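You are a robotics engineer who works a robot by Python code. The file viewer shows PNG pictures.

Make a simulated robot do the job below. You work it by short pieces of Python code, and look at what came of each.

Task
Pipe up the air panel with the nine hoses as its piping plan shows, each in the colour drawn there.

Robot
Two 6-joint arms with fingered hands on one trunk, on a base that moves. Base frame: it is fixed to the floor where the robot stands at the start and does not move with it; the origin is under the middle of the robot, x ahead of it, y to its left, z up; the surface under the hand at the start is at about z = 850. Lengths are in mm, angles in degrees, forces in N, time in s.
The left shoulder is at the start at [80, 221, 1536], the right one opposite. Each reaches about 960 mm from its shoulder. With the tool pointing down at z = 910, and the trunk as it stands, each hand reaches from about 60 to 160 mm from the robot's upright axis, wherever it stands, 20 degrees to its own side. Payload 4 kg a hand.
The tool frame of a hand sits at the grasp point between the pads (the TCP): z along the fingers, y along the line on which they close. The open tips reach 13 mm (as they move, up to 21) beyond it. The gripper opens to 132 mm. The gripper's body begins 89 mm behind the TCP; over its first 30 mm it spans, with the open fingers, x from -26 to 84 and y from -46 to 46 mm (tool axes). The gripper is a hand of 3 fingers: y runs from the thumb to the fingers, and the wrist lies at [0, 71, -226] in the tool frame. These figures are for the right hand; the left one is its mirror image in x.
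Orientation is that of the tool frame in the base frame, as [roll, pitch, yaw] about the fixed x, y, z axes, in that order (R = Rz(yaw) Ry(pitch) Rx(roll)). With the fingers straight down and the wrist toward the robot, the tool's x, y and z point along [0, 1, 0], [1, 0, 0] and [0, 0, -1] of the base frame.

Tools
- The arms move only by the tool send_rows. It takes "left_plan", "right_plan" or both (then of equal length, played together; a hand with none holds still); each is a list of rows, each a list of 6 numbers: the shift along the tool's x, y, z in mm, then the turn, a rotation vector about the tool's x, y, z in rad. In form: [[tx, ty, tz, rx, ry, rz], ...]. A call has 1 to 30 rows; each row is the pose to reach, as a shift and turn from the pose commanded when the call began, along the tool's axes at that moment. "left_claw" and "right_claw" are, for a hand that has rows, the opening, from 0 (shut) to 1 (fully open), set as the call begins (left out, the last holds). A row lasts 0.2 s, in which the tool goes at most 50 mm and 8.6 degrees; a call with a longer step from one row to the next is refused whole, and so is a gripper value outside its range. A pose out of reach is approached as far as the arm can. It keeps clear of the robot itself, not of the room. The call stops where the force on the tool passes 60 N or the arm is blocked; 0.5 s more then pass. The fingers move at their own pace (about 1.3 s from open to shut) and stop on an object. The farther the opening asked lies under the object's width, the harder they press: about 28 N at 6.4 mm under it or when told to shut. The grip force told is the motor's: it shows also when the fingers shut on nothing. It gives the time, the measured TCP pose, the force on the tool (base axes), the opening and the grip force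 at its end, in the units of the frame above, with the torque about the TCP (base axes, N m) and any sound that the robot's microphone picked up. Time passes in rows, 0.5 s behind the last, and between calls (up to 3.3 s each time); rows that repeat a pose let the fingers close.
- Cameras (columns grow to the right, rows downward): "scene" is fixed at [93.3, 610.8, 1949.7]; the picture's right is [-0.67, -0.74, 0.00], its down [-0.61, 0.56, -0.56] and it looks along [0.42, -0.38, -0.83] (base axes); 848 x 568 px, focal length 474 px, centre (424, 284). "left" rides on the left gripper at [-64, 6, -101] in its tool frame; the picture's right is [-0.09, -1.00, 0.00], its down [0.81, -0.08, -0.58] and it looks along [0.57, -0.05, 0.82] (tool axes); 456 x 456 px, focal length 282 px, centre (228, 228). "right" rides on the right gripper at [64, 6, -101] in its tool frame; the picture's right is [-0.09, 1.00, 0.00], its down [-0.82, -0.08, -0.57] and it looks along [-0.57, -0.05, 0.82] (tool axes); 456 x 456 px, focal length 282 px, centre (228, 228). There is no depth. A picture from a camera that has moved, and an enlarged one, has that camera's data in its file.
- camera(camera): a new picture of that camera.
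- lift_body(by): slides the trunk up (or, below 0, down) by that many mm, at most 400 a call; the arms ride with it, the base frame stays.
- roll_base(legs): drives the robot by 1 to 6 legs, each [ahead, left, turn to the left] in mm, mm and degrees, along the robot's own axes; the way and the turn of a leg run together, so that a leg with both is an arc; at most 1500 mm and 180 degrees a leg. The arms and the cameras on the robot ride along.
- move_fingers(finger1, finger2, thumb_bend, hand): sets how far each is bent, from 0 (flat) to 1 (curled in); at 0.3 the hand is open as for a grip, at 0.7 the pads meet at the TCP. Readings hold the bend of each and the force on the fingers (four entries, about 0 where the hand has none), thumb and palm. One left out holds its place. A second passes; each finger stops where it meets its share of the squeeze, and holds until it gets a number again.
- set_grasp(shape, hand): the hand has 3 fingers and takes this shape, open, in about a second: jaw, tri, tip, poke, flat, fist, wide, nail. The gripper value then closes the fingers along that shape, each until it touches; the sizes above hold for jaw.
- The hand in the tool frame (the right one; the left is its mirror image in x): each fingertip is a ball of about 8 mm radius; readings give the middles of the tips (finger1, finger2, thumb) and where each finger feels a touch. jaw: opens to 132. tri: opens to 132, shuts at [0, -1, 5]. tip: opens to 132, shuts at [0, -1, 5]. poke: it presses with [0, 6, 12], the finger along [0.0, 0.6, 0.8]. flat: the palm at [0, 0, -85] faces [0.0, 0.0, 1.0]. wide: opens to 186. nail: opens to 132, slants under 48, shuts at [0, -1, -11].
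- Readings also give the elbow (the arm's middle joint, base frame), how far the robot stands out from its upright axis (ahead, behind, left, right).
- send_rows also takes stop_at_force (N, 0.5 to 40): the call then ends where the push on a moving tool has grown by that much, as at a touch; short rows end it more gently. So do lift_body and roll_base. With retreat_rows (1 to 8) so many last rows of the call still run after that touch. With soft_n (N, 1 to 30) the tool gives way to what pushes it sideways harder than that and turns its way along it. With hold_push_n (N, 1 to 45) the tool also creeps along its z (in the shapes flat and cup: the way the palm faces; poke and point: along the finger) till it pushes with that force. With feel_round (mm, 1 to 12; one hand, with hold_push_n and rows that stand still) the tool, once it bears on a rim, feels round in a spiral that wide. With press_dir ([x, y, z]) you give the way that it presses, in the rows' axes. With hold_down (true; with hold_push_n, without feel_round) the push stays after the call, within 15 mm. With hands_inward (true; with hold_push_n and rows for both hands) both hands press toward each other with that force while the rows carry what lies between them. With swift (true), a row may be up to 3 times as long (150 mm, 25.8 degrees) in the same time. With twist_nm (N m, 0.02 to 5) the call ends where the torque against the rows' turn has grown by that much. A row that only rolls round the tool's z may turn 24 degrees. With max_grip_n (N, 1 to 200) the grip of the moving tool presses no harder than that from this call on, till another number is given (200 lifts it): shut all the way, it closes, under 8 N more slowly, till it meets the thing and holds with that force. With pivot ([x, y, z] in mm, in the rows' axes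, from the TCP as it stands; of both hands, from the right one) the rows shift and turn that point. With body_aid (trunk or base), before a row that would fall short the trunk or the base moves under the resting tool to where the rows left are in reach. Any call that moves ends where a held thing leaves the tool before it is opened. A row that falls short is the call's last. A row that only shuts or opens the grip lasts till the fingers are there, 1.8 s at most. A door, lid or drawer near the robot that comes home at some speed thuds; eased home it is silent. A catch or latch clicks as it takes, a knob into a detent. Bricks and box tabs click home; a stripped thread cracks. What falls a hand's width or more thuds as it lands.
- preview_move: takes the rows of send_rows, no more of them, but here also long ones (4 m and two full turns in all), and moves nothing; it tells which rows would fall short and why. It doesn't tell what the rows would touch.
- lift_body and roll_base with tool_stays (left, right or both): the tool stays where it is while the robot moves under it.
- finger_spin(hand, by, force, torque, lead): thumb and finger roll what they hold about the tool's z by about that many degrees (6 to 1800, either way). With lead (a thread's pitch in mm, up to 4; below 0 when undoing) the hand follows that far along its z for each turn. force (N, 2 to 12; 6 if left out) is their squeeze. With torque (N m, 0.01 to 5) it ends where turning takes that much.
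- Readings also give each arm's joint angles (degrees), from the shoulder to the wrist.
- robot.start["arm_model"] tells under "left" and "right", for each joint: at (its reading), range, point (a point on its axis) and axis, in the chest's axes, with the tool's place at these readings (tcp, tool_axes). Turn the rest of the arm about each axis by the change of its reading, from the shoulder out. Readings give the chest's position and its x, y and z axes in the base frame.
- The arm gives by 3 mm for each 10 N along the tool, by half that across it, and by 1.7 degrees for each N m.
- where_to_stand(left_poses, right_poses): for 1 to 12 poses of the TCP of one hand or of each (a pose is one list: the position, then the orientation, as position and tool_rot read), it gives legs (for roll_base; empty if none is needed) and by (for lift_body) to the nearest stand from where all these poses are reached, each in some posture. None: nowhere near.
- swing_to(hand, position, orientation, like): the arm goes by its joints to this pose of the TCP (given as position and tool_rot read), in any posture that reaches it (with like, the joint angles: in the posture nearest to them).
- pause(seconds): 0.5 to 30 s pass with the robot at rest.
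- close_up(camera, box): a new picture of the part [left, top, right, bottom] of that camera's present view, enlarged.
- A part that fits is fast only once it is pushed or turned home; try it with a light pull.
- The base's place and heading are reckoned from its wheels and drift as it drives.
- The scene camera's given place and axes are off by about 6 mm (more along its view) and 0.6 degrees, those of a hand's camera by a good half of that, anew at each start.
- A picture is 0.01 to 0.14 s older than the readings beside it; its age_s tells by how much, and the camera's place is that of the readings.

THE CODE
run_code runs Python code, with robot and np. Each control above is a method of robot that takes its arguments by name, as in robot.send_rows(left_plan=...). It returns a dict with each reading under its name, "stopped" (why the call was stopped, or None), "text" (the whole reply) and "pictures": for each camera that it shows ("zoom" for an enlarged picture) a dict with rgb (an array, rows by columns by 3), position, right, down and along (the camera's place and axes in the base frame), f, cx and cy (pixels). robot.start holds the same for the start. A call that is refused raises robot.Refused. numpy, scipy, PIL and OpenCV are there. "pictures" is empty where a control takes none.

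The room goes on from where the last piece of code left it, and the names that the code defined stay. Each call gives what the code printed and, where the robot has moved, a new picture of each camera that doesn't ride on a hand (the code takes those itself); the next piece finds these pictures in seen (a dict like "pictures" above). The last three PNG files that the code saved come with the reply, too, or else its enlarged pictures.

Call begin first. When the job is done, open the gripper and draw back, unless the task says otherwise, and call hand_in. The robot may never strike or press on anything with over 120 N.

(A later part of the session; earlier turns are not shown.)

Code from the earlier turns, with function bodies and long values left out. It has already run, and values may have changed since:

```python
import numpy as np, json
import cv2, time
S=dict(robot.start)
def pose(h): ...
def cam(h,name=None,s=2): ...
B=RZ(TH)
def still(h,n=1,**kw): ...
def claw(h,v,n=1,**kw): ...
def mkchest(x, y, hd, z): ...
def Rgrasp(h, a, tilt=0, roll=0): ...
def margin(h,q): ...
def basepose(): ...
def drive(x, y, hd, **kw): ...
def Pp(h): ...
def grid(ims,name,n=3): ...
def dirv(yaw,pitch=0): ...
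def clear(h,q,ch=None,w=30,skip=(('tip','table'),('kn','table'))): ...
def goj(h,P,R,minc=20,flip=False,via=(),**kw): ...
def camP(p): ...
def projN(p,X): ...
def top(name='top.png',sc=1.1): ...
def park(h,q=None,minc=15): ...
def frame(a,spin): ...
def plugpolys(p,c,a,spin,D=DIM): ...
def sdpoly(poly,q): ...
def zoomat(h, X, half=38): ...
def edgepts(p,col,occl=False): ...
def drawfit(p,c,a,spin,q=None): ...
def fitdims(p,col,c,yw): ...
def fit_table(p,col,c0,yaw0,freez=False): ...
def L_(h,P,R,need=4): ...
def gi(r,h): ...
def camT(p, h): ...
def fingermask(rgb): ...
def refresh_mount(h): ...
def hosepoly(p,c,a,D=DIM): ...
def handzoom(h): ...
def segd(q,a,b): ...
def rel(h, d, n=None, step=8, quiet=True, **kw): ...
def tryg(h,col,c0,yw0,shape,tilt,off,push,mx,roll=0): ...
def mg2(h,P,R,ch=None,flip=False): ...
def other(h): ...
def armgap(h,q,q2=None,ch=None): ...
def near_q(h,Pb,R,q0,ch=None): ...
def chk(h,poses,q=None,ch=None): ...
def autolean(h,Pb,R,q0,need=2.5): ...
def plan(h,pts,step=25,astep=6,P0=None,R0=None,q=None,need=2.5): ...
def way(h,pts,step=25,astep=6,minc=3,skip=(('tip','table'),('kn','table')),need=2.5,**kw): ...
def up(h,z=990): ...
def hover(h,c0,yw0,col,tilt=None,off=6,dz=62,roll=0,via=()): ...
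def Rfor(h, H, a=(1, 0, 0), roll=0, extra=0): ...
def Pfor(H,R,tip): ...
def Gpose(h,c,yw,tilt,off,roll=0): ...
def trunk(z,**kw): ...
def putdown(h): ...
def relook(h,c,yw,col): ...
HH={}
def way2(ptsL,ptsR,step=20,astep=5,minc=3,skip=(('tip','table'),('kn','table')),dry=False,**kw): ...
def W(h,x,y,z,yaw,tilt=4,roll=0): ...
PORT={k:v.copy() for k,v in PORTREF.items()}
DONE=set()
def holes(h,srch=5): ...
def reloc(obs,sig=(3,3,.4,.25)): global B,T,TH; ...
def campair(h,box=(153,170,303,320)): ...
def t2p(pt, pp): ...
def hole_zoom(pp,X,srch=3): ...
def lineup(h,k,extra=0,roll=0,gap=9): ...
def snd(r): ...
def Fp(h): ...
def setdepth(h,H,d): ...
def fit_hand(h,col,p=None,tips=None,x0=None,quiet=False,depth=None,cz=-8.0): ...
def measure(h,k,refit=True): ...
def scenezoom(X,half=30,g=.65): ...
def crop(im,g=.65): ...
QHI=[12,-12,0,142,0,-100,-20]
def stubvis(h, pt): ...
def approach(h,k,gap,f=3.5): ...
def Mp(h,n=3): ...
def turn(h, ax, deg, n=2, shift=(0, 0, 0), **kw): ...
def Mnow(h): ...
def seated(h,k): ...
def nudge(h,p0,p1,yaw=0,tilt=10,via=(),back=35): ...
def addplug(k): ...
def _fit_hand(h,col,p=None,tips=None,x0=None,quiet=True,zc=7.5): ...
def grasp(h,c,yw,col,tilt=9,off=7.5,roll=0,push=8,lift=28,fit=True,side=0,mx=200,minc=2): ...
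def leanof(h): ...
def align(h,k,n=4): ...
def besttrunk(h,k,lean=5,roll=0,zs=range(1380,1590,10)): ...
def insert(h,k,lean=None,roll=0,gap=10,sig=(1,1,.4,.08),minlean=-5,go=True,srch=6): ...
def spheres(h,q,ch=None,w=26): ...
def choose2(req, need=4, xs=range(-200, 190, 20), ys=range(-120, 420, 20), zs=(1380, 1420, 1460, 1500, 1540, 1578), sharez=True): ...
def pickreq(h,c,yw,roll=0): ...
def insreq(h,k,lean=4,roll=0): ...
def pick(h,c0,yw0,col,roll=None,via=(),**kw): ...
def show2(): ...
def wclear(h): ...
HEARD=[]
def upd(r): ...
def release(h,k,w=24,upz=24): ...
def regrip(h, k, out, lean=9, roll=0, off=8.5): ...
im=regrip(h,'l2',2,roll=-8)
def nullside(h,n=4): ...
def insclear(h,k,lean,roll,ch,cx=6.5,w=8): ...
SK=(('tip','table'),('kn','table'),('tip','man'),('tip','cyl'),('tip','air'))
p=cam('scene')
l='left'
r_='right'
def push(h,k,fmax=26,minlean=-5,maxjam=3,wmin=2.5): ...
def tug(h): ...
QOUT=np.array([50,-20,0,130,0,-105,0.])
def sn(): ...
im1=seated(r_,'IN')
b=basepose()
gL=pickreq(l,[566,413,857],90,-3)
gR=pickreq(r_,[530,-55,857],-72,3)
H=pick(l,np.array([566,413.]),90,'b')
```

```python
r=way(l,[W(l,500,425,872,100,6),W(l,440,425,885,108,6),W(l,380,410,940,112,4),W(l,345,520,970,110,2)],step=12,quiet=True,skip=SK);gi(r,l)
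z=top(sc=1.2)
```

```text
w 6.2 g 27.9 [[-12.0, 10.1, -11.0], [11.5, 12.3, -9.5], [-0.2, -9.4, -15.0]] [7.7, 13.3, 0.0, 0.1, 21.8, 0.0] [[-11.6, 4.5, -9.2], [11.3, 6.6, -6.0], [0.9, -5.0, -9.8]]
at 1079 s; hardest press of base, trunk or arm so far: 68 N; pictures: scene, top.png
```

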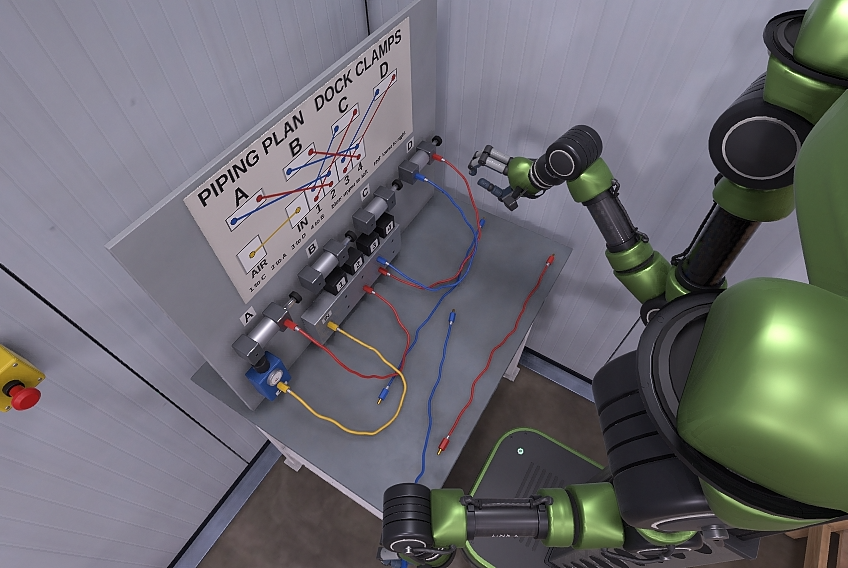

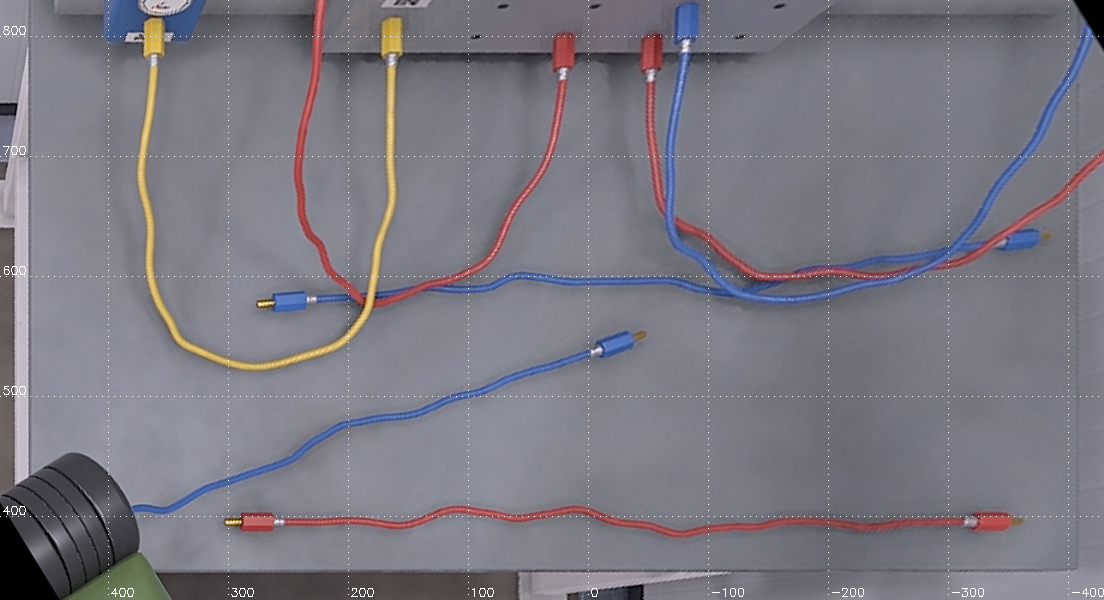

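```python
print(mg2(r_,*pickreq(r_,[543,-22,857],-71,3)[0][1:],mkchest(*basepose(),1578)))
H=pick(r_,np.array([543,-22.]),-71,'b');print(H['c'],H['x'])
grid([H['timg'],H['im']],'a.png',2)
```

```text
8.388472712789792
plug [545.19 -21.12 857.  ] -70.8 {'n': 246, 'rms': 0.16, 'spin': 0, 'pitch': -0.2}
touch [0.69 0.97 0.9 ] [0.0, 0.0, 0.0, 0.0, 0.3, 0.0] True
  w 7.7 g 27.7 [[11.9, 11.9, -11.0], [-11.6, 13.1, -10.7], [-0.4, -9.3, -14.6]] [9.3, 13.0, 0.0, 0.1, 21.4, 0.1] [[10.7, 7.6, -10.3], [-11.1, 6.9, -6.6], [-1.0, -4.3, -10.3]]
  in hand right : c [-5.56  1.53 -8.  ] tip [-32.44  -0.31  -4.71] yaw -3.9 pitch -7.0 spin -12 rms 0.23 n 282
[-5.56  1.53 -8.  ] [ -6.17  -1.49   7.38  -3.92  -6.97 -11.51   0.5   -0.04]
at 1093 s; hardest press of base, trunk or arm so far: 68 N; pictures: scene, a.png
```

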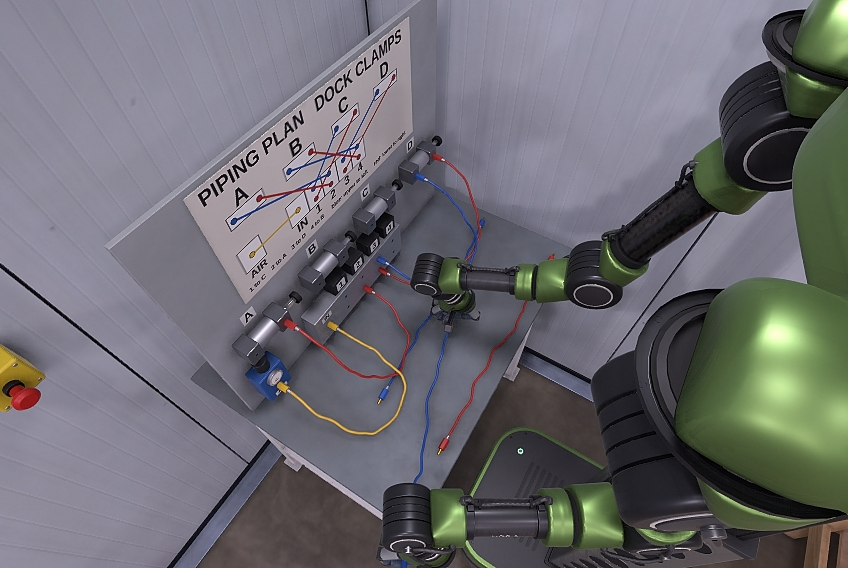

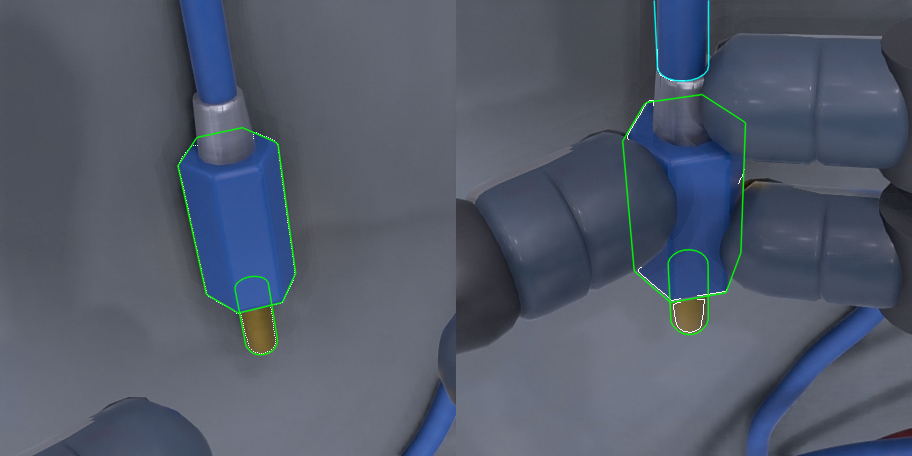

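```python
PL=[W(l,420,505,1050,95,6),W(l,510,465,1110,55,8),W(l,620,405,1120,15,8,-4),W(l,690,382,1100,0,8,-4)]
PR=[W(r_,520,-15,990,-72,6),W(r_,545,-10,1060,-50,8),W(r_,610,15,1050,-22,8,-5),W(r_,650,30,1030,-10,8,-10)]
r=way2(PL,PR)
print(Fp(l),Fp(r_),besttrunk(l,'AL',3,-4))
grid([cam(l)['rgb'],cam(r_)['rgb']],'a.png',2)
```

```text
way2 clear (52.7, 'kn', 'pAR', 'left') gap 108 {'left': array([  -3.59,   21.31,    0.  ,   89.2 ,  -37.44, -102.54,  -94.23]), 'right': array([ -25.07,   23.49,    0.  ,   70.82,  -48.44, -112.5 ,  -64.11])}
stop None [(array([ 689.91,  383.34, 1101.14]), 6.2, 27.9), (array([ 651.63,   28.26, 1029.04]), 7.6, 28.4)]
[ 0.45  0.81 -0.8 ] [-0.77  0.23 -0.6 ] (np.float64(12.5), 1580)
at 1099 s; hardest press of base, trunk or arm so far: 68 N; pictures: scene, a.png
```

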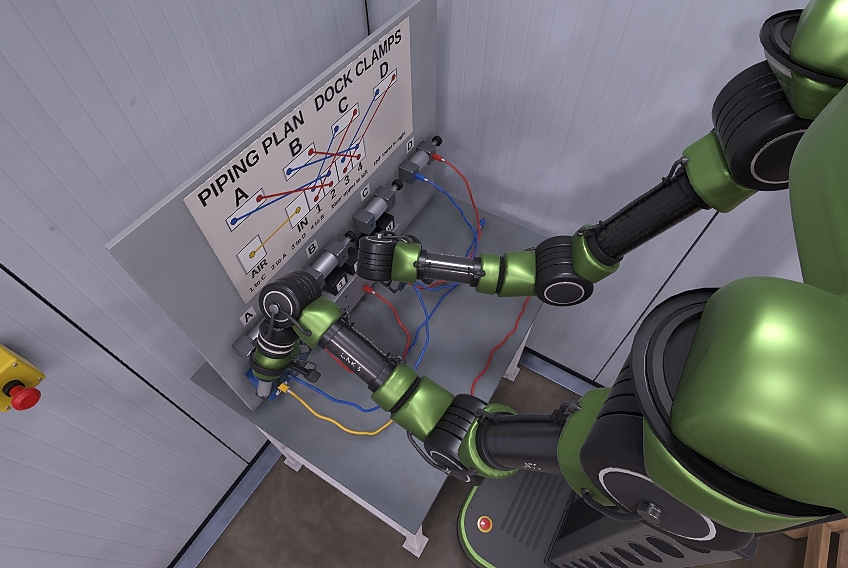

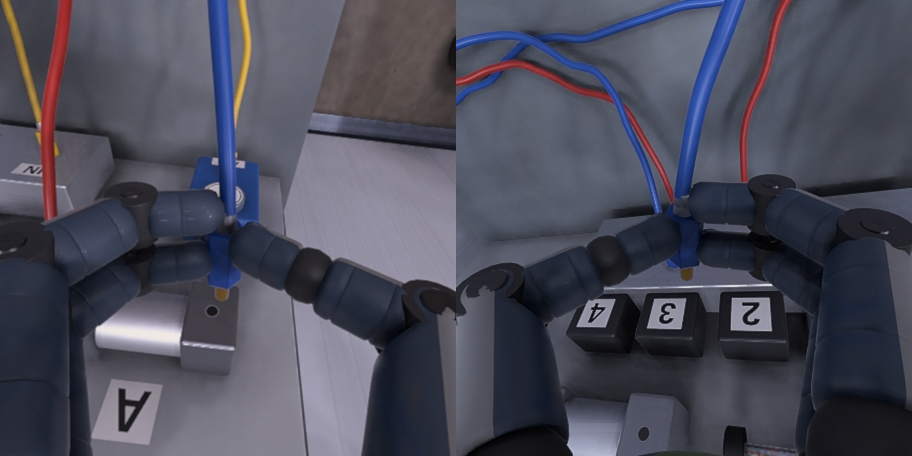

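```python
ok=insert(l,'AL',lean=None,roll=-4,minlean=-2,sig=(4,4,.4,.3),srch=10);print(ok,HEARD[-2:])
```

```text
reloc [ 0.27  1.22 -0.06 -0.01] [['AL']] res 0.0
 AL hole-map [-0.7   0.25] r 3.69 sc 0.24 | tip-hole [-7.92  0.23 -0.1 ] | yaw -0.7 pitch 0.5 | tip in tool [37.02  0.18 -5.78]
 AL hole-map [-1.03  0.81] r 3.69 sc 0.24 | tip-hole [-7.37 -0.39 -0.97] | yaw -0.5 pitch 0.3 | tip in tool [37.01  0.15 -5.77]
 AL hole-map [-1.04  0.61] r 3.70 sc 0.24 | tip-hole [-7.11 -0.43 -0.82] | yaw -0.5 pitch 0.4 | tip in tool [37.01  0.16 -5.77]
 AL hole-map [-1.05  0.66] r 3.69 sc 0.24 | tip-hole [-7.27 -0.43 -0.84] | yaw -0.5 pitch 0.3 | tip in tool [36.98  0.19 -5.74]
 approach: stopped True travel [12.26  1.58  0.9 ] beyond face 5.0 cam [ 3.89 -0.18  0.43] F [-0.4  -1.34 -1.  ] hidden 1.7 []
   heard: snap 1116.4
 push 0.0:3(-2,0|0.01 w56 e0) 0.4:5(-0,0|-0.01 w56 e1) 3.3:6(-3,0|0.00 w53 e-1) 3.4:7(-1,-0|0.00 w53 e0) 3.6:10(-0,0|0.01 w53 e1) 3.6:10(-1,2|0.05 w53 e2) 3.5:13(1,1|0.04 w53 e2) 4.8:18(-1,1|0.07 w50 e1) 5.2:20(-1,1|0.13 w50 e1) 6.6:23(-0,2|0.10 w48 e-0) 7.1:24(-0,1|0.07 w47 e0) 12.0:20(-1,1|0.07 w43 e-1)* TCP [ 755.06  379.18 1083.6 ] lean 4.6 wrist clear 42.7
 tug F [ 4.04 -1.51  0.3 ] moved [ 0.04 -0.22 -2.  ] steps 2
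 holds True
True [(1038.2, 'heard: snap'), (1116.4, 'heard: snap')]
at 1126 s; hardest press of base, trunk or arm so far: 68 N; pictures: scene, a.png
```

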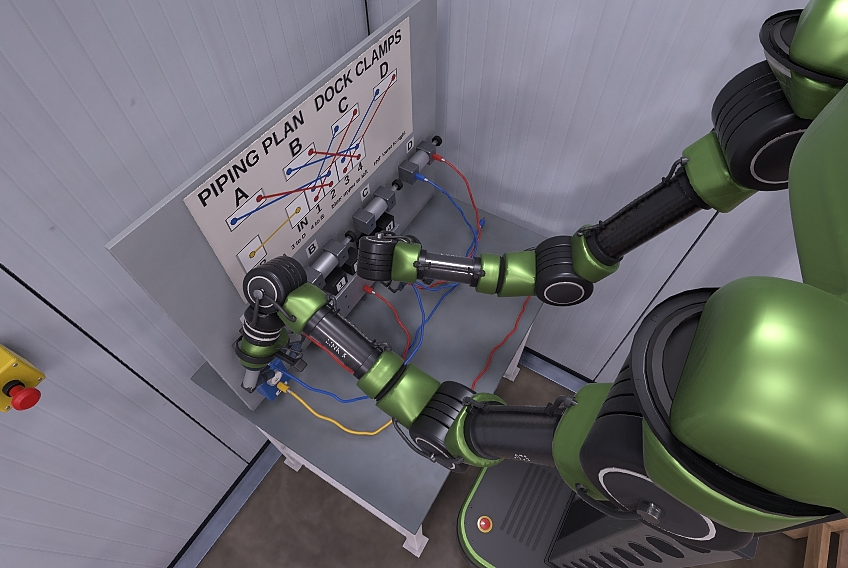

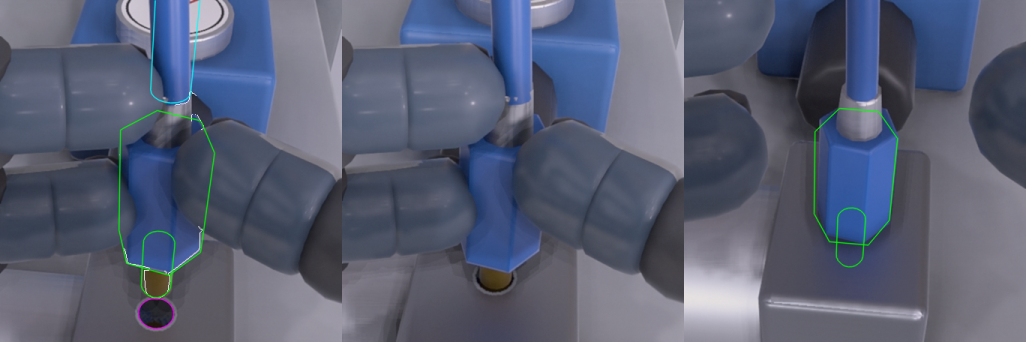

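```python
way(l,[W(l,660,385,1190,0,15)],quiet=True,skip=SK);park(l,QOUT)
print(besttrunk(r_,'u2',7,-15));zt=besttrunk(r_,'u2',7,-15)[1]
trunk(zt,tool_stays='right');print(insclear(r_,'u2',7,-15,mkchest(*basepose(),zt)))
way(r_,[W(r_,685,42,990,-3,9,-15),W(r_,700,45,965,0,9,-15)],quiet=True,skip=SK)
def insert(h,k,lean=None,roll=0,gap=10,sig=(1,1,.4,.08),minlean=-5,go=True,srch=6,maxjam=3,fmax=26):
    H=HH[h];ex=0 if lean is None else max(0,lean+H['x'][4]);R=Rfor(h,H,roll=roll,extra=ex)
    if go:
        way(h,[(Pfor(H,R,PORT[k]-[40,0,-3]),R)],step=15,need=1,quiet=True,skip=SK);still(h,1)
        ob=holes(h,srch)
        if ob[1]:reloc([ob],sig)
    H=HH[h]=fit_hand(h,H['col'],x0=H['x'],quiet=True);ex=0 if lean is None else max(0,lean+H['x'][4]);R=Rfor(h,H,roll=roll,extra=ex)
    way(h,[(Pfor(H,R,PORT[k]-[gap,0,0]),R)],step=8,need=.5,quiet=True,skip=SK,minc=-1);still(h,2);ims=[]
    for tr in range(3):
        e,im=align(h,k);ims.append(im[-1])
        d1,d2,hid,im2=approach(h,k,e[0]);ims.append(im2)
        if hid>.5 or min(d1,d2)>7:break
        d=(d1+d2)/2;H=HH[h];setdepth(h,H,H['depth']-d*H['dfac']);print(' missed; tip moved by',-d*H['los'])
        rel(h,[-gap,0,0],3);still(h,2)
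    else:
        grid(ims[-2:],'a.png',2);print('FAILED to enter');return False
    ok=push(h,k,minlean=minlean,maxjam=maxjam,fmax=fmax)
    if ok:ok=tug(h);print(' holds',ok)
    if ok:release(h,k);ims.append(seated(h,k))
    else:
        ease(h);ims.append((255*(campair(h)[0]['rgb']/255)**.7).astype(np.uint8))
    grid([cv2.resize(i,(342,342),interpolation=cv2.INTER_AREA) for i in ims[-3:]],'a.png',3);return ok
def ease(h):
    for i in range(12):
        F=-Fp(h)[0]
        if F<4:break
        rel(h,[-max(1.2,(F-3)*.3),0,0],2)
ok=insert(r_,'u2',lean=7,roll=-15,minlean=6.5,sig=(2,2,.4,.15),srch=8,maxjam=1);print(ok,HEARD[-2:])
```

```text
(np.float64(6.2), 1450)
(np.float64(6.7), (3.2, 'flange', 'cyl'))
reloc [ 1.96 -1.    0.06  0.02] [['u2', 'l4']] res 0.2
 u2 hole-map [ 0.29 -0.97] r 3.74 sc 0.25 | tip-hole [-11.32  -0.27  -1.11] | yaw 0.3 pitch 6.2 | tip in tool [-32.72   0.65  -5.74]
 u2 hole-map [-1.17 -0.57] r 3.77 sc 0.25 | tip-hole [-11.57  -0.44   1.44] | yaw 0.4 pitch 6.3 | tip in tool [-32.77   0.66  -5.78]
 u2 hole-map [-1.1  -0.61] r 3.77 sc 0.24 | tip-hole [-11.59  -0.49   1.58] | yaw 0.5 pitch 6.3 | tip in tool [-32.83   0.65  -5.82]
 u2 hole-map [-0.52  0.3 ] r 3.71 sc 0.24 | tip-hole [-10.87   0.84   0.06] | yaw 0.5 pitch 6.4 | tip in tool [-32.84   0.66  -5.83]
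 approach: stopped False travel [ 2.98 -1.2   1.2 ] beyond face -7.9 cam [-7.53 -1.56  0.21] F [-0.18 -0.26 -0.4 ] hidden -0.2 []
 missed; tip moved by [ 7.71 -1.59 -4.92]
 u2 hole-map [-1.33 -0.9 ] r 3.73 sc 0.24 | tip-hole [-10.28  -1.    -4.53] | yaw 0.6 pitch 6.4 | tip in tool [-39.45   0.25   0.67]
 u2 hole-map [-1.41 -1.75] r 3.75 sc 0.24 | tip-hole [-9.62 -0.8   1.31] | yaw 0.8 pitch 6.4 | tip in tool [-39.51   0.32   0.63]
 u2 hole-map [ 0.31 -0.72] r 3.71 sc 0.25 | tip-hole [-8.91 -0.59 -0.02] | yaw 0.9 pitch 6.6 | tip in tool [-39.52   0.3    0.63]
 u2 hole-map [ 0.38 -0.66] r 3.73 sc 0.25 | tip-hole [-8.58 -0.59 -0.15] | yaw 0.9 pitch 6.5 | tip in tool [-39.53   0.31   0.63]
 approach: stopped False travel [14.79  0.62  0.1 ] beyond face 6.2 cam [ 3.9  -0.26  0.47] F [ 0.42 -0.33 -0.9 ] hidden 0.0 []
 missed; tip moved by [-5.06  1.03  3.22]
 u2 hole-map [-0.99 -1.48] r 3.72 sc 0.14 | tip-hole [-8.88  0.85  4.76] | yaw 1.0 pitch 6.6 | tip in tool [-35.27   0.66  -3.68]
 u2 hole-map [ 0.28 -0.33] r 3.69 sc 0.23 | tip-hole [-9.5   0.88  1.63] | yaw 1.1 pitch 6.6 | tip in tool [-35.27   0.68  -3.68]
 u2 hole-map [-1.74 -1.94] r 3.78 sc 0.24 | tip-hole [-9.1  -0.14  0.07] | yaw 0.8 pitch 6.6 | tip in tool [-35.23   0.65  -3.65]
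 approach: stopped False travel [10.75 -2.78  0.5 ] beyond face 1.7 cam [ 0.31 -2.23  0.57] F [ 1.06  1.46 -1.1 ] hidden -0.2 []
 missed; tip moved by [-0.98  0.2   0.62]
FAILED to enter
False [(1038.2, 'heard: snap'), (1116.4, 'heard: snap')]
at 1162 s; hardest press of base, trunk or arm so far: 68 N; pictures: scene, a.png
```

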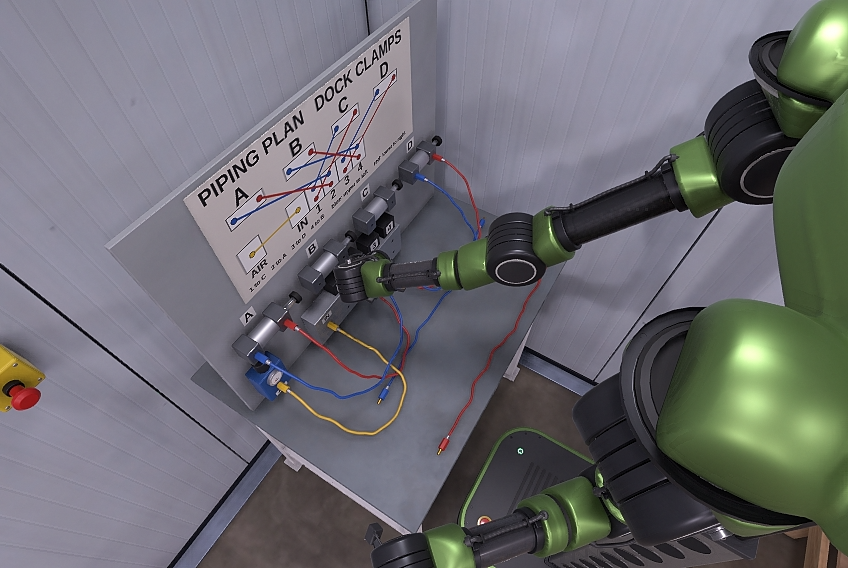

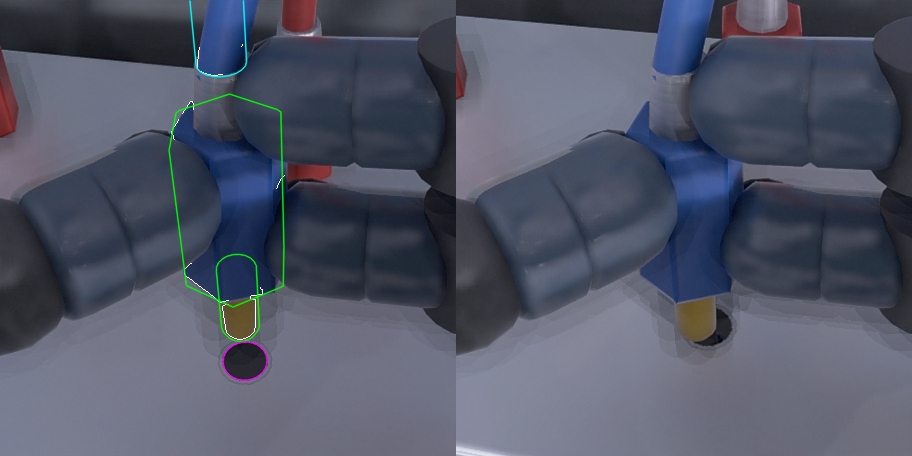

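```python
r=still(r_,1);print(r['text'])
q=np.array(S['right_joint angles']);print(Pp(r_),leanof(r_),wclear(r_),margin(r_,q),clear(r_,q,w=8,skip=(('tip','*'),('kn','*'))))
v=pose(r_)[1].T@(B@np.array([1.,0,0]))
print(robot.preview_move(right_plan=[list(v*k)+[0,0,0] for k in (5,10,15,20,25,30,35)])['text'])
print([ (j['range']) for j in robot.start['arm_model']['right']['joints']] if 'joints' in robot.start['arm_model']['right'] else robot.start['arm_model']['right'])
z=scenezoom(np.array([740,110,1130.]),60);grid([crop(z['rgb'])],'a.png',1)
```

```text
time_s: 1162.0
left_position: [184.7, 710.9, 1061.1]
left_tool_rot: [135.1, -0.1, 156.8]
left_ft_force: [0.5, 1.2, 0.4]
left_mean force: [0.08, -0.13, -0.33]
left_wrist_torque: [0.01, -0.03, -0.01]
left_grip_width: 24.2
left_grasp_force: 0.1
left_shape: nail
left_bend: [0.68, 0.68, 0.48]
left_finger forces: [0.1, 0.1, 0.0, 0.0, 0.1, 0.0]
left_fingertips: [[-12.0, 20.4, -10.6], [12.3, 20.7, -11.5], [0.5, -20.6, -12.0]]
left_joint angles: [49.9, -20.8, 0.0, 130.7, 0.0, -104.9, 0.4]
left_elbow: [4.4, 303.3, 1189.5]
right_position: [690.6, 248.9, 944.3]
right_tool_rot: [-165.9, 10.4, -159.3]
right_ft_force: [0.2, 0.1, -0.1]
right_mean force: [0.16, 0.05, -0.76]
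right_wrist_torque: [0.0, -0.02, -0.05]
right_grip_width: 7.3
right_grasp_force: 28.1
right_shape: nail
right_bend: [0.73, 0.72, 0.56]
right_finger forces: [9.8, 13.8, 0.0, 0.1, 23.8, 0.0]
right_fingertips: [[11.5, 10.8, -11.4], [-11.6, 13.1, -10.7], [-0.4, -9.3, -14.6]]
right_touch: [[9.9, 6.1, -6.3], [-10.1, 7.1, -7.1], [-3.4, -5.7, -8.0]]
right_joint angles: [-24.5, 40.7, 0.0, 29.9, -52.8, -88.8, -54.1]
right_elbow: [374.2, 147.9, 1294.1]
right joints allow a turn about the tool's z of: [10.0, -100.0]
trunk travel left (down, up): [-806.0, 34.0]
robot x, y, heading: [30.9, 157.4, 16.4]
stands out: [679.0, 290.0, 521.0, 315.0]
chest position: [32.8, 159.9, 1554.3]
chest axes: [[0.9591, 0.2832, -0.002], [-0.2832, 0.9591, -0.0008], [0.0017, 0.0013, 1.0]]
hardest press of base, trunk or arm so far: 68 N
stops so far: 1
[731.2   39.35 944.24] 11.087804182131206 36.2 26.200000000000003 (39.0, 'body', 'cyl')
right hand would fall short: row 3, 4, 5, 6, 7 (row 3: the arm is stretched; short by 5.0 mm and 0.0 degrees; the last pose is in reach with the trunk moved by -150.0 mm; with body_aid the robot looks for a place from which the rows are in reach)
right fingertips at the last pose, as now bent (base frame): [[706.0, 267.0, 950.0], [728.0, 277.0, 953.0], [722.0, 253.0, 961.0]]
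{'at': [-29.35, 46.49, 0.0, 34.28, 20.39, -115.44, 32.39], 'range': [[-107.0, 107.0], [-66.0, 124.0], [0.0, 0.0], [2.0, 147.0], [-164.0, 164.0], [-115.0, 115.0], [-172.0, 172.0]], 'point': [[76.6, -222.3, 103.7], [76.8, -222.2, 0.1], [148.1, -182.1, -77.2], [337.2, -75.9, -229.9], [426.1, -25.9, -284.7], [626.3, 86.7, -321.5], [581.5, 86.7, -375.2]], 'axis': [[0.0021, 0.0009, -1.0], [0.4901, -0.8717, 0.0002], [0.0, 0.0, 0.0], [0.4901, -0.8717, 0.0002], [0.8607, 0.4839, -0.1582], [0.4114, -0.8441, -0.3438], [-0.6405, 0.0006, -0.7679]], 'slides': [False, False, False, False, False, False, False], 'tcp': [556.3, 86.8, -547.3], 'tool_axes': [[0.0, 1.0, 0.0008], [1.0, 0.0, 0.003], [0.003, 0.0008, -1.0]]}
at 1162 s; hardest press of base, trunk or arm so far: 68 N; pictures: scene, a.png
```

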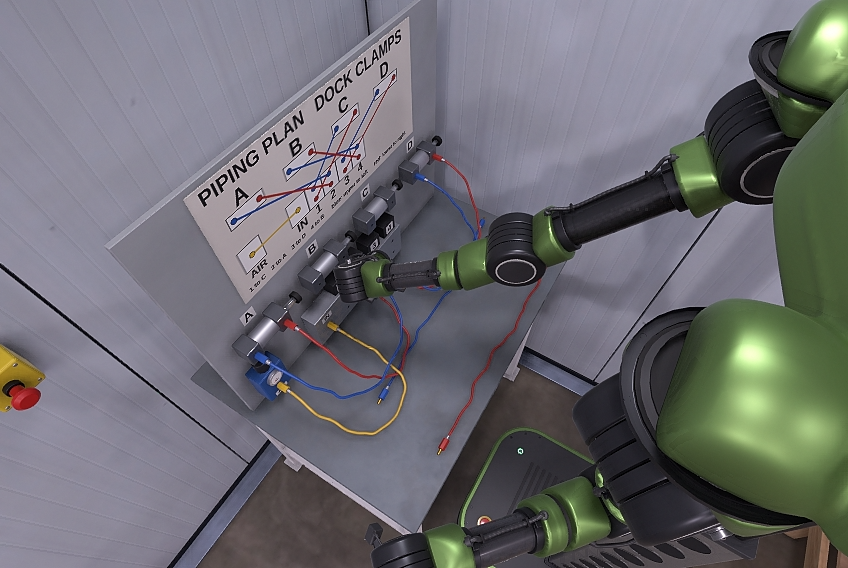

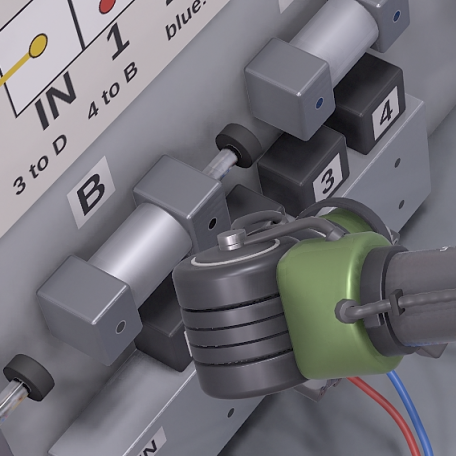

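```python
def trunk(z,**kw):
    d=z-S['chest position'][2];d=min(d,S['trunk travel left (down, up)'][1]-1)
    if abs(d)>3:
        r=upd(robot.lift_body(by=float(d),**kw))
        if r['stopped'] or abs(S['chest position'][2]-z)>8:print('trunk at',S['chest position'][2],r['stopped'])
rel(r_,[-12,0,5],3);trunk(1462,tool_stays='right');print(S['chest position'],S['right_joint angles'],Pp(r_))
HH[r_]=fit_hand(r_,'b')
if S['chest position'][2]<1480:
    ok=insert(r_,'u2',lean=7,roll=-15,minlean=6.5,sig=(2,2,.4,.15),srch=8,maxjam=1);print(ok,HEARD[-2:])
```

```text
[33.3, 158.8, 1461.5] [-25.1, 31.5, 0.0, 62.9, -54.7, -103.5, -73.0] [719.79  39.92 951.04]
  in hand right : c [-5.9   1.63 -8.  ] tip [-32.97   0.93  -6.07] yaw -1.5 pitch -4.1 spin 33 rms 0.28 n 278
reloc [-1.46 -1.04 -0.52  0.05] [['u2', 'l4']] res 1.0
 u2 hole-map [0.43 0.31] r 3.70 sc 0.24 | tip-hole [-10.81  -1.34  -1.31] | yaw 1.2 pitch 3.0 | tip in tool [-32.8    1.05  -6.13]
 u2 hole-map [1.08 1.36] r 3.70 sc 0.23 | tip-hole [-10.96  -0.25  -0.38] | yaw 1.1 pitch 2.9 | tip in tool [-32.77   1.01  -6.11]
 approach: stopped True travel [15.1  -1.16  1.6 ] beyond face 4.1 cam [ 3.68 -0.24  0.51] F [-1.46  0.02 -0.7 ] hidden 0.9 []
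 push 0.1:3(-2,1|-0.02 w12 e1) 0.3:5(-0,1|0.00 w12 e1) 0.7:7(0,-0|-0.04 w11 e2) 1.4:11(1,0|0.01 w10 e1) 3.7:12(1,1|-0.03 w8 e-0) 3.9:12(2,2|0.03 w8 e1) 3.9:16(0,3|0.10 w8 e1) 4.2:18(1,2|0.08 w7 e2) 4.5:22(-1,0|0.07 w6 e1) 4.5:22(-1,1|0.13 w6 e3) 4.8:26(-0,0|0.09 w6 e3) 4.9:33(1,2|0.14 w6 e1) JAM M 0.04 -0.07 4.9:23(1,1|0.12 w5 e1) 4.9:23(2,1|0.15 w5 e1) 5.0:24(2,-0|0.08 w5 e2) 6.3:26(-0,-2|0.11 w3 e2) TCP [753.31  42.51 946.66] lean 5.9 wrist clear 3.1
False [(1038.2, 'heard: snap'), (1116.4, 'heard: snap')]
at 1188 s; hardest press of base, trunk or arm so far: 68 N; pictures: scene, a.png
```

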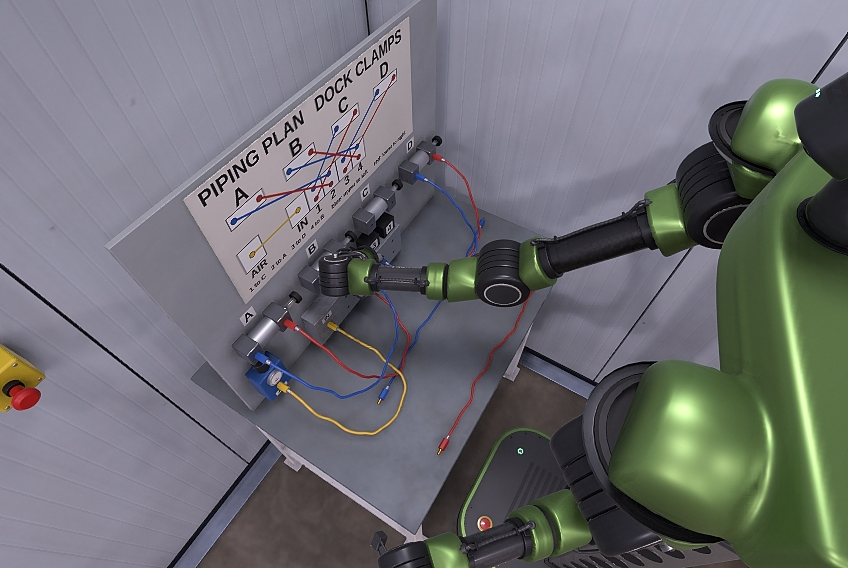

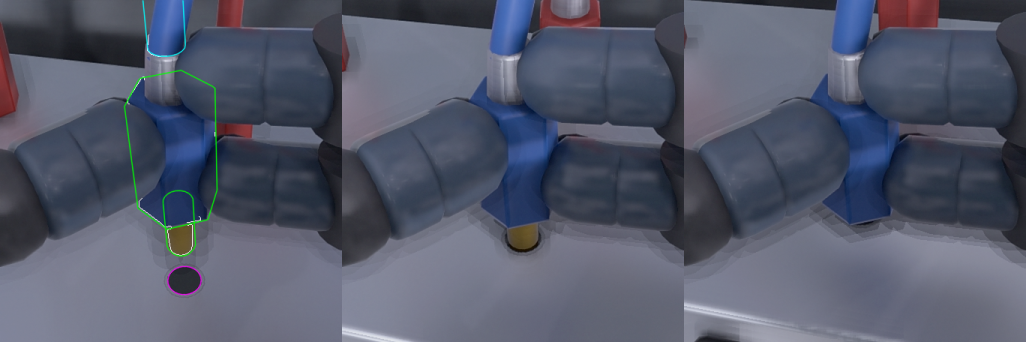

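```python
release(r_,'u2');DONE.discard('u2');im1=seated(r_,'u2')
im2=regrip(r_,'u2',2.5,lean=9,roll=-12)
grid([im1,im2],'a.png',2)
```

```text
reloc [-0.73  1.01  0.15 -0.01] [['u4', 'l4']] res 0.3
TCP [747.82  47.08 959.16] [748.04  47.25 959.31] [749.41  46.5  958.78] 15.0
at 1205 s; hardest press of base, trunk or arm so far: 68 N; pictures: scene, a.png
```

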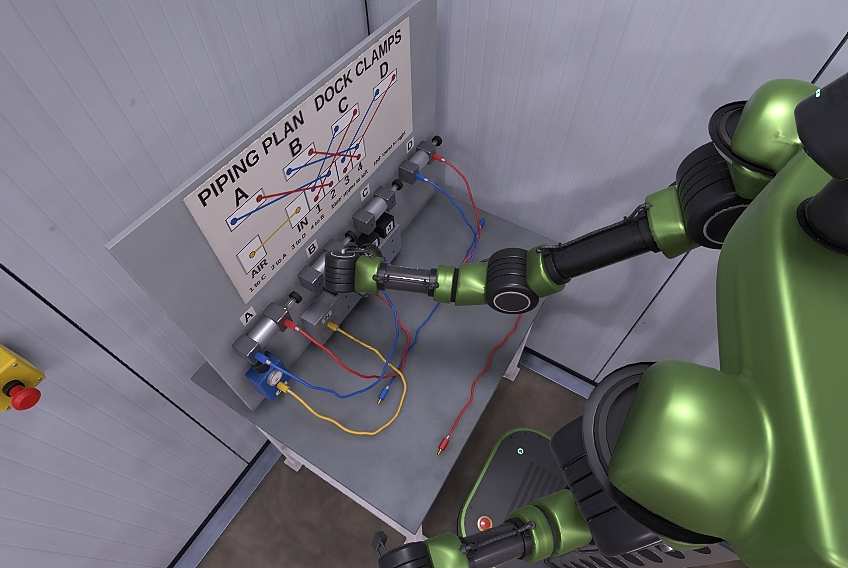

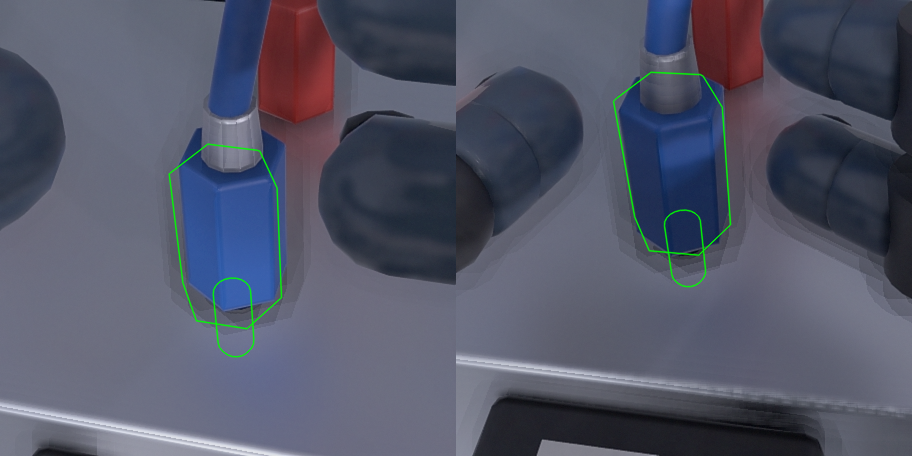

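```python
def finish(h,k,dx=1):
    if dx:rel(h,[dx,0,0],1)
    r=claw(h,0,6);gi(r,h);nullside(h)
    ok=push(h,k,fmax=28,minlean=7)
    if ok: ok=tug(h)
    if ok:
        release(h,k,w=26);im=seated(h,k)
    else:
        ease(h);im=(255*(campair(h)[0]['rgb']/255)**.7).astype(np.uint8)
    grid([im],'a.png',1);return ok
print(finish(r_,'u2'))
```

```text
w 8.2 g 28.0 [[12.4, 9.9, 4.5], [-11.9, 11.9, 5.6], [-0.4, -12.2, 3.8]] [12.9, 14.0, 0.0, 0.0, 29.8, 0.1] [[11.3, 4.8, 4.1], [-11.2, 6.8, 6.0], [-0.4, -7.1, 2.0]]
F [-0.03 -1.14  0.9 ]
   heard: snap 1212.3
 push 0.2:4(-1,0|0.01 w12 e-0) 0.3:5(-1,1|0.07 w12 e1) 0.5:9(-2,1|0.04 w12 e1) -0.2:12(-1,1|-0.04 w12 e2) 0.1:14(-1,-0|-0.06 w12 e2) 0.3:17(-2,1|0.00 w11 e2) 5.5:17(-1,1|-0.02 w6 e-1)* TCP [755.7   46.01 957.81] lean 8.2 wrist clear 6.2
 tug F [ 4.71 -1.71  0.3 ] moved [-0.62  0.71  1.7 ] steps 3
True
at 1221 s; hardest press of base, trunk or arm so far: 68 N; pictures: scene, a.png
```

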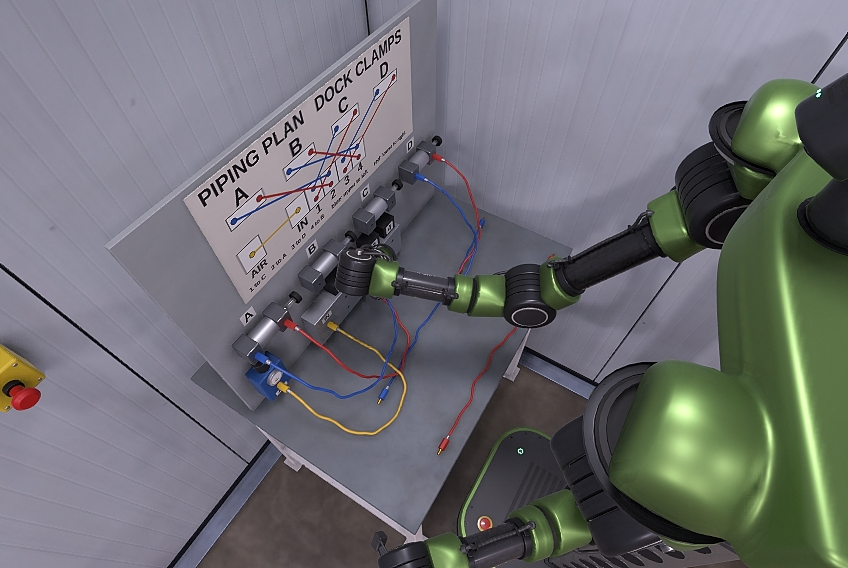

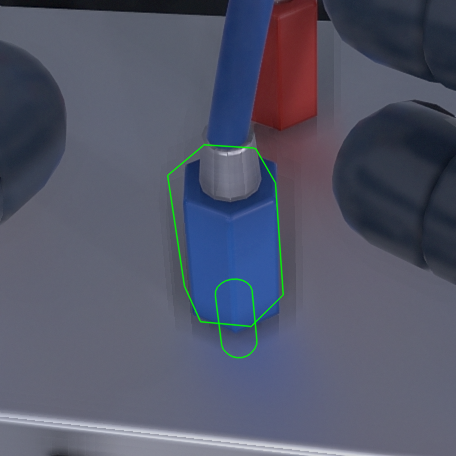

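```python
way(r_,[W(r_,650,30,1070,-5,10,-8),W(r_,560,0,1150,-5,12,0)],quiet=True,skip=SK)
upd(robot.set_grasp(shape='nail',hand=r_));claw(r_,26/132,3)
park(r_,QHI);trunk(1578)
z=top(sc=1.2)
```

```text
at 1232 s; hardest press of base, trunk or arm so far: 68 N; pictures: scene, top.png
```

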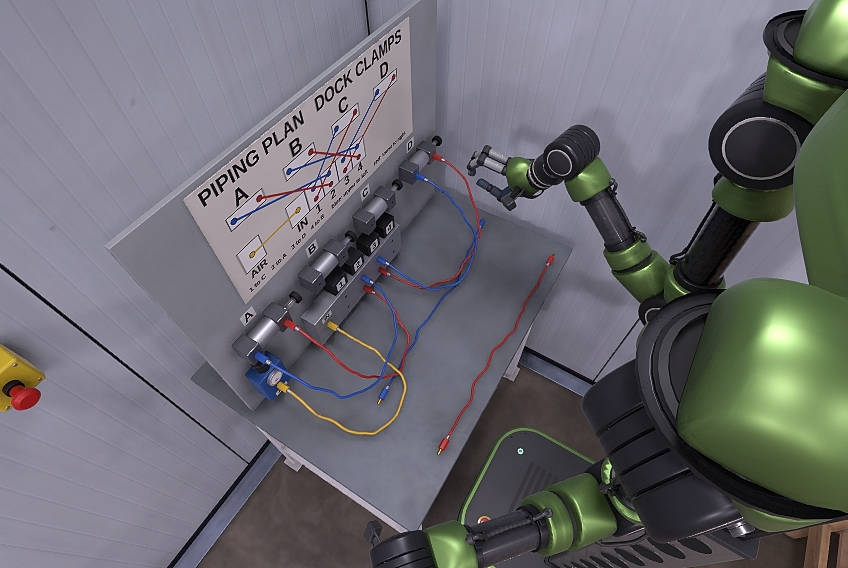

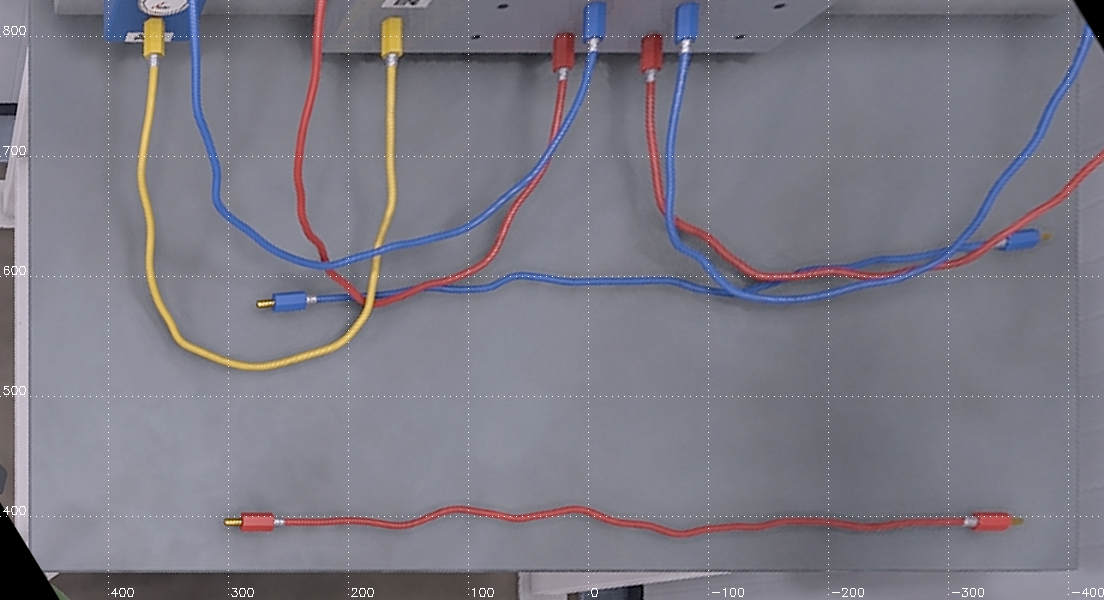

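```python
R=Rgrasp(r_,dirv(-90),0,2)
print(mg2(r_,np.array([597,10,848.]),R,mkchest(*basepose(),1578)),mg2(r_,np.array([480,10,860.]),R,mkchest(*basepose(),1578)))
goj(r_,np.array([597,10,915.]),R,minc=5,quiet=True);still(r_,1)
p=camP(cam(r_))
im=(255*(p['rgb']/255)**.7).astype(np.uint8).copy()
for X in ([597,10,853],[597,22,853],[597,-2,853],[607,10,853]):
    uv=projN(p,np.array(X,float));cv2.circle(im,(int(uv[0]),int(uv[1])),2,(0,255,0),-1)
grid([im],'a.png',1)
```

```text
-5.231214730414521 2.4066148963528207
Traceback (most recent call last):
  File "code150", line 3, in <module>
    goj(r_,np.array([597,10,915.]),R,minc=5,quiet=True);still(r_,1)
    ~~~^^^^^^^^^^^^^^^^^^^^^^^^^^^^^^^^^^^^^^^^^^^^^^^^
  File "code44", line 10, in goj
    if q1 is None or margin(h,q1)<0: raise Exception('no IK %s'%q1)
                                     ^^^^^^^^^^^^^^^^^^^^^^^^^^^^^^
Exception: no IK [ -10.38   24.33    0.     53.37    6.93 -115.19   11.09]
at 1232 s; hardest press of base, trunk or arm so far: 68 N; pictures: none, as the robot has not moved
```

```python
ch=mkchest(*basepose(),1578)
for yw in (-90,-80):
  for ti,ro in ((0,2),(0,8),(0,-8),(5,0),(9,3),(5,8),(5,-8)):
    R=Rgrasp(r_,dirv(yw),ti,ro);print(yw,ti,ro,[round(mg2(r_,np.array(P,float),R,ch),1) for P in([597,10,915],[597,10,848],[480,10,860])])
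```

```text
-90 0 2 [np.float64(-0.1), np.float64(-5.2), np.float64(2.4)]
-90 0 8 [np.float64(2.2), np.float64(6.9), np.float64(6.5)]
-90 0 -8 [np.float64(1.0), -99, np.float64(-2.3)]
-90 5 0 [np.float64(-0.3), -99, np.float64(0.9)]
-90 9 3 [np.float64(0.4), -99, np.float64(2.4)]
-90 5 8 [np.float64(2.1), np.float64(5.7), np.float64(6.1)]
-90 5 -8 [np.float64(-1.2), -99, np.float64(-2.3)]
-80 0 2 [np.float64(-0.5), -99, np.float64(1.6)]
-80 0 8 [np.float64(1.7), np.float64(6.8), np.float64(5.8)]
-80 0 -8 [np.float64(0.1), -99, np.float64(-3.0)]
-80 5 0 [np.float64(-0.8), -99, np.float64(0.4)]
-80 9 3 [np.float64(-0.1), -99, np.float64(2.0)]
-80 5 8 [np.float64(1.7), np.float64(6.3), np.float64(5.6)]
-80 5 -8 [np.float64(-0.6), -99, np.float64(-2.9)]
at 1232 s; hardest press of base, trunk or arm so far: 68 N; pictures: none, as the robot has not moved
```

```python
R=Rgrasp(r_,dirv(-90),0,4)
for z in (1540,1550,1560,1570):print(z,[round(mg2(r_,np.array(P,float),R,mkchest(*basepose(),z)),1) for P in([597,10,846],[597,10,856],[480,10,860])])
trunk(1560)
P,R2=L_(r_,np.array([597,10,915.]),R,3)
goj(r_,P,R2,minc=5,quiet=True);still(r_,1)
p=camP(cam(r_))
im=(255*(p['rgb']/255)**.7).astype(np.uint8).copy()
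for X in ([597,10,853],[597,22,853],[597,-2,853],[607,10,853]):
    uv=projN(p,np.array(X,float));cv2.circle(im,(int(uv[0]),int(uv[1])),2,(0,255,0),-1)
grid([im],'a.png',1)
```

```text
1540 [np.float64(7.6), np.float64(5.2), np.float64(-3.2)]
1550 [np.float64(8.3), np.float64(7.6), np.float64(-1.4)]
1560 [np.float64(6.1), np.float64(8.3), np.float64(0.4)]
1570 [np.float64(3.3), np.float64(6.1), np.float64(2.2)]
at 1238 s; hardest press of base, trunk or arm so far: 68 N; pictures: scene, a.png
```

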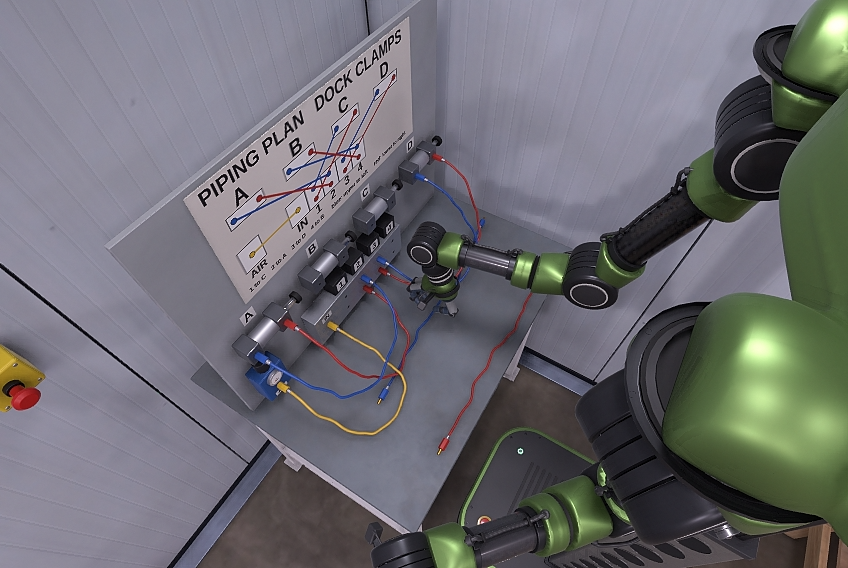

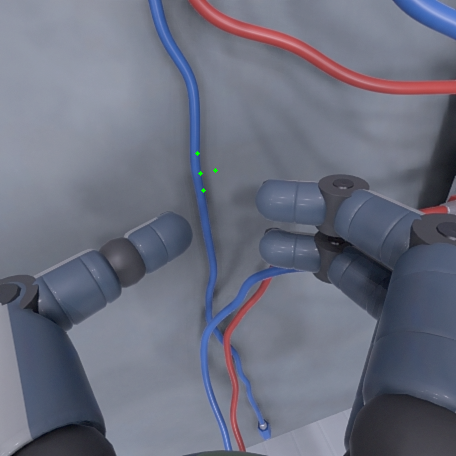

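```python
way(r_,[(np.array([596.5,10,875.]),R),(np.array([596.5,10,856.]),R)],step=12,skip=SK,need=.5,quiet=True,minc=0)
r=rel(r_,[0,0,-14],step=1.5,stop_at_force=2.5);print(Pp(r_),r['stopped'])
r=claw(r_,0,2,hold_push_n=3,max_grip_n=8);r=still(r_,2);gi(r,r_)
rel(r_,[0,0,8],step=4);r=still(r_,1);gi(r,r_)
grid([(255*(campair(r_)[0]['rgb']/255)**.7).astype(np.uint8),cam(r_)['rgb']],'a.png',2)
```

```text
[595.58   8.95 849.41] stopped in row 7 (right hand): the force on the tool changed by as much as was asked; the commanded pose now lies on the row's line, as far along as the tool got
  w 0.2 g 8.7 [[12.2, 5.7, -10.3], [-12.3, 6.8, -9.8], [-0.9, -6.5, -11.4]] [0.1, 0.0, 0.0, 0.1, 0.1, 0.1] None
  w 0.2 g 8.2 [[12.2, 5.7, -10.3], [-12.3, 6.8, -9.8], [-0.9, -6.5, -11.4]] [0.1, 0.1, 0.1, 0.0, 0.0, 0.0] None
at 1245 s; hardest press of base, trunk or arm so far: 68 N; pictures: scene, a.png
```

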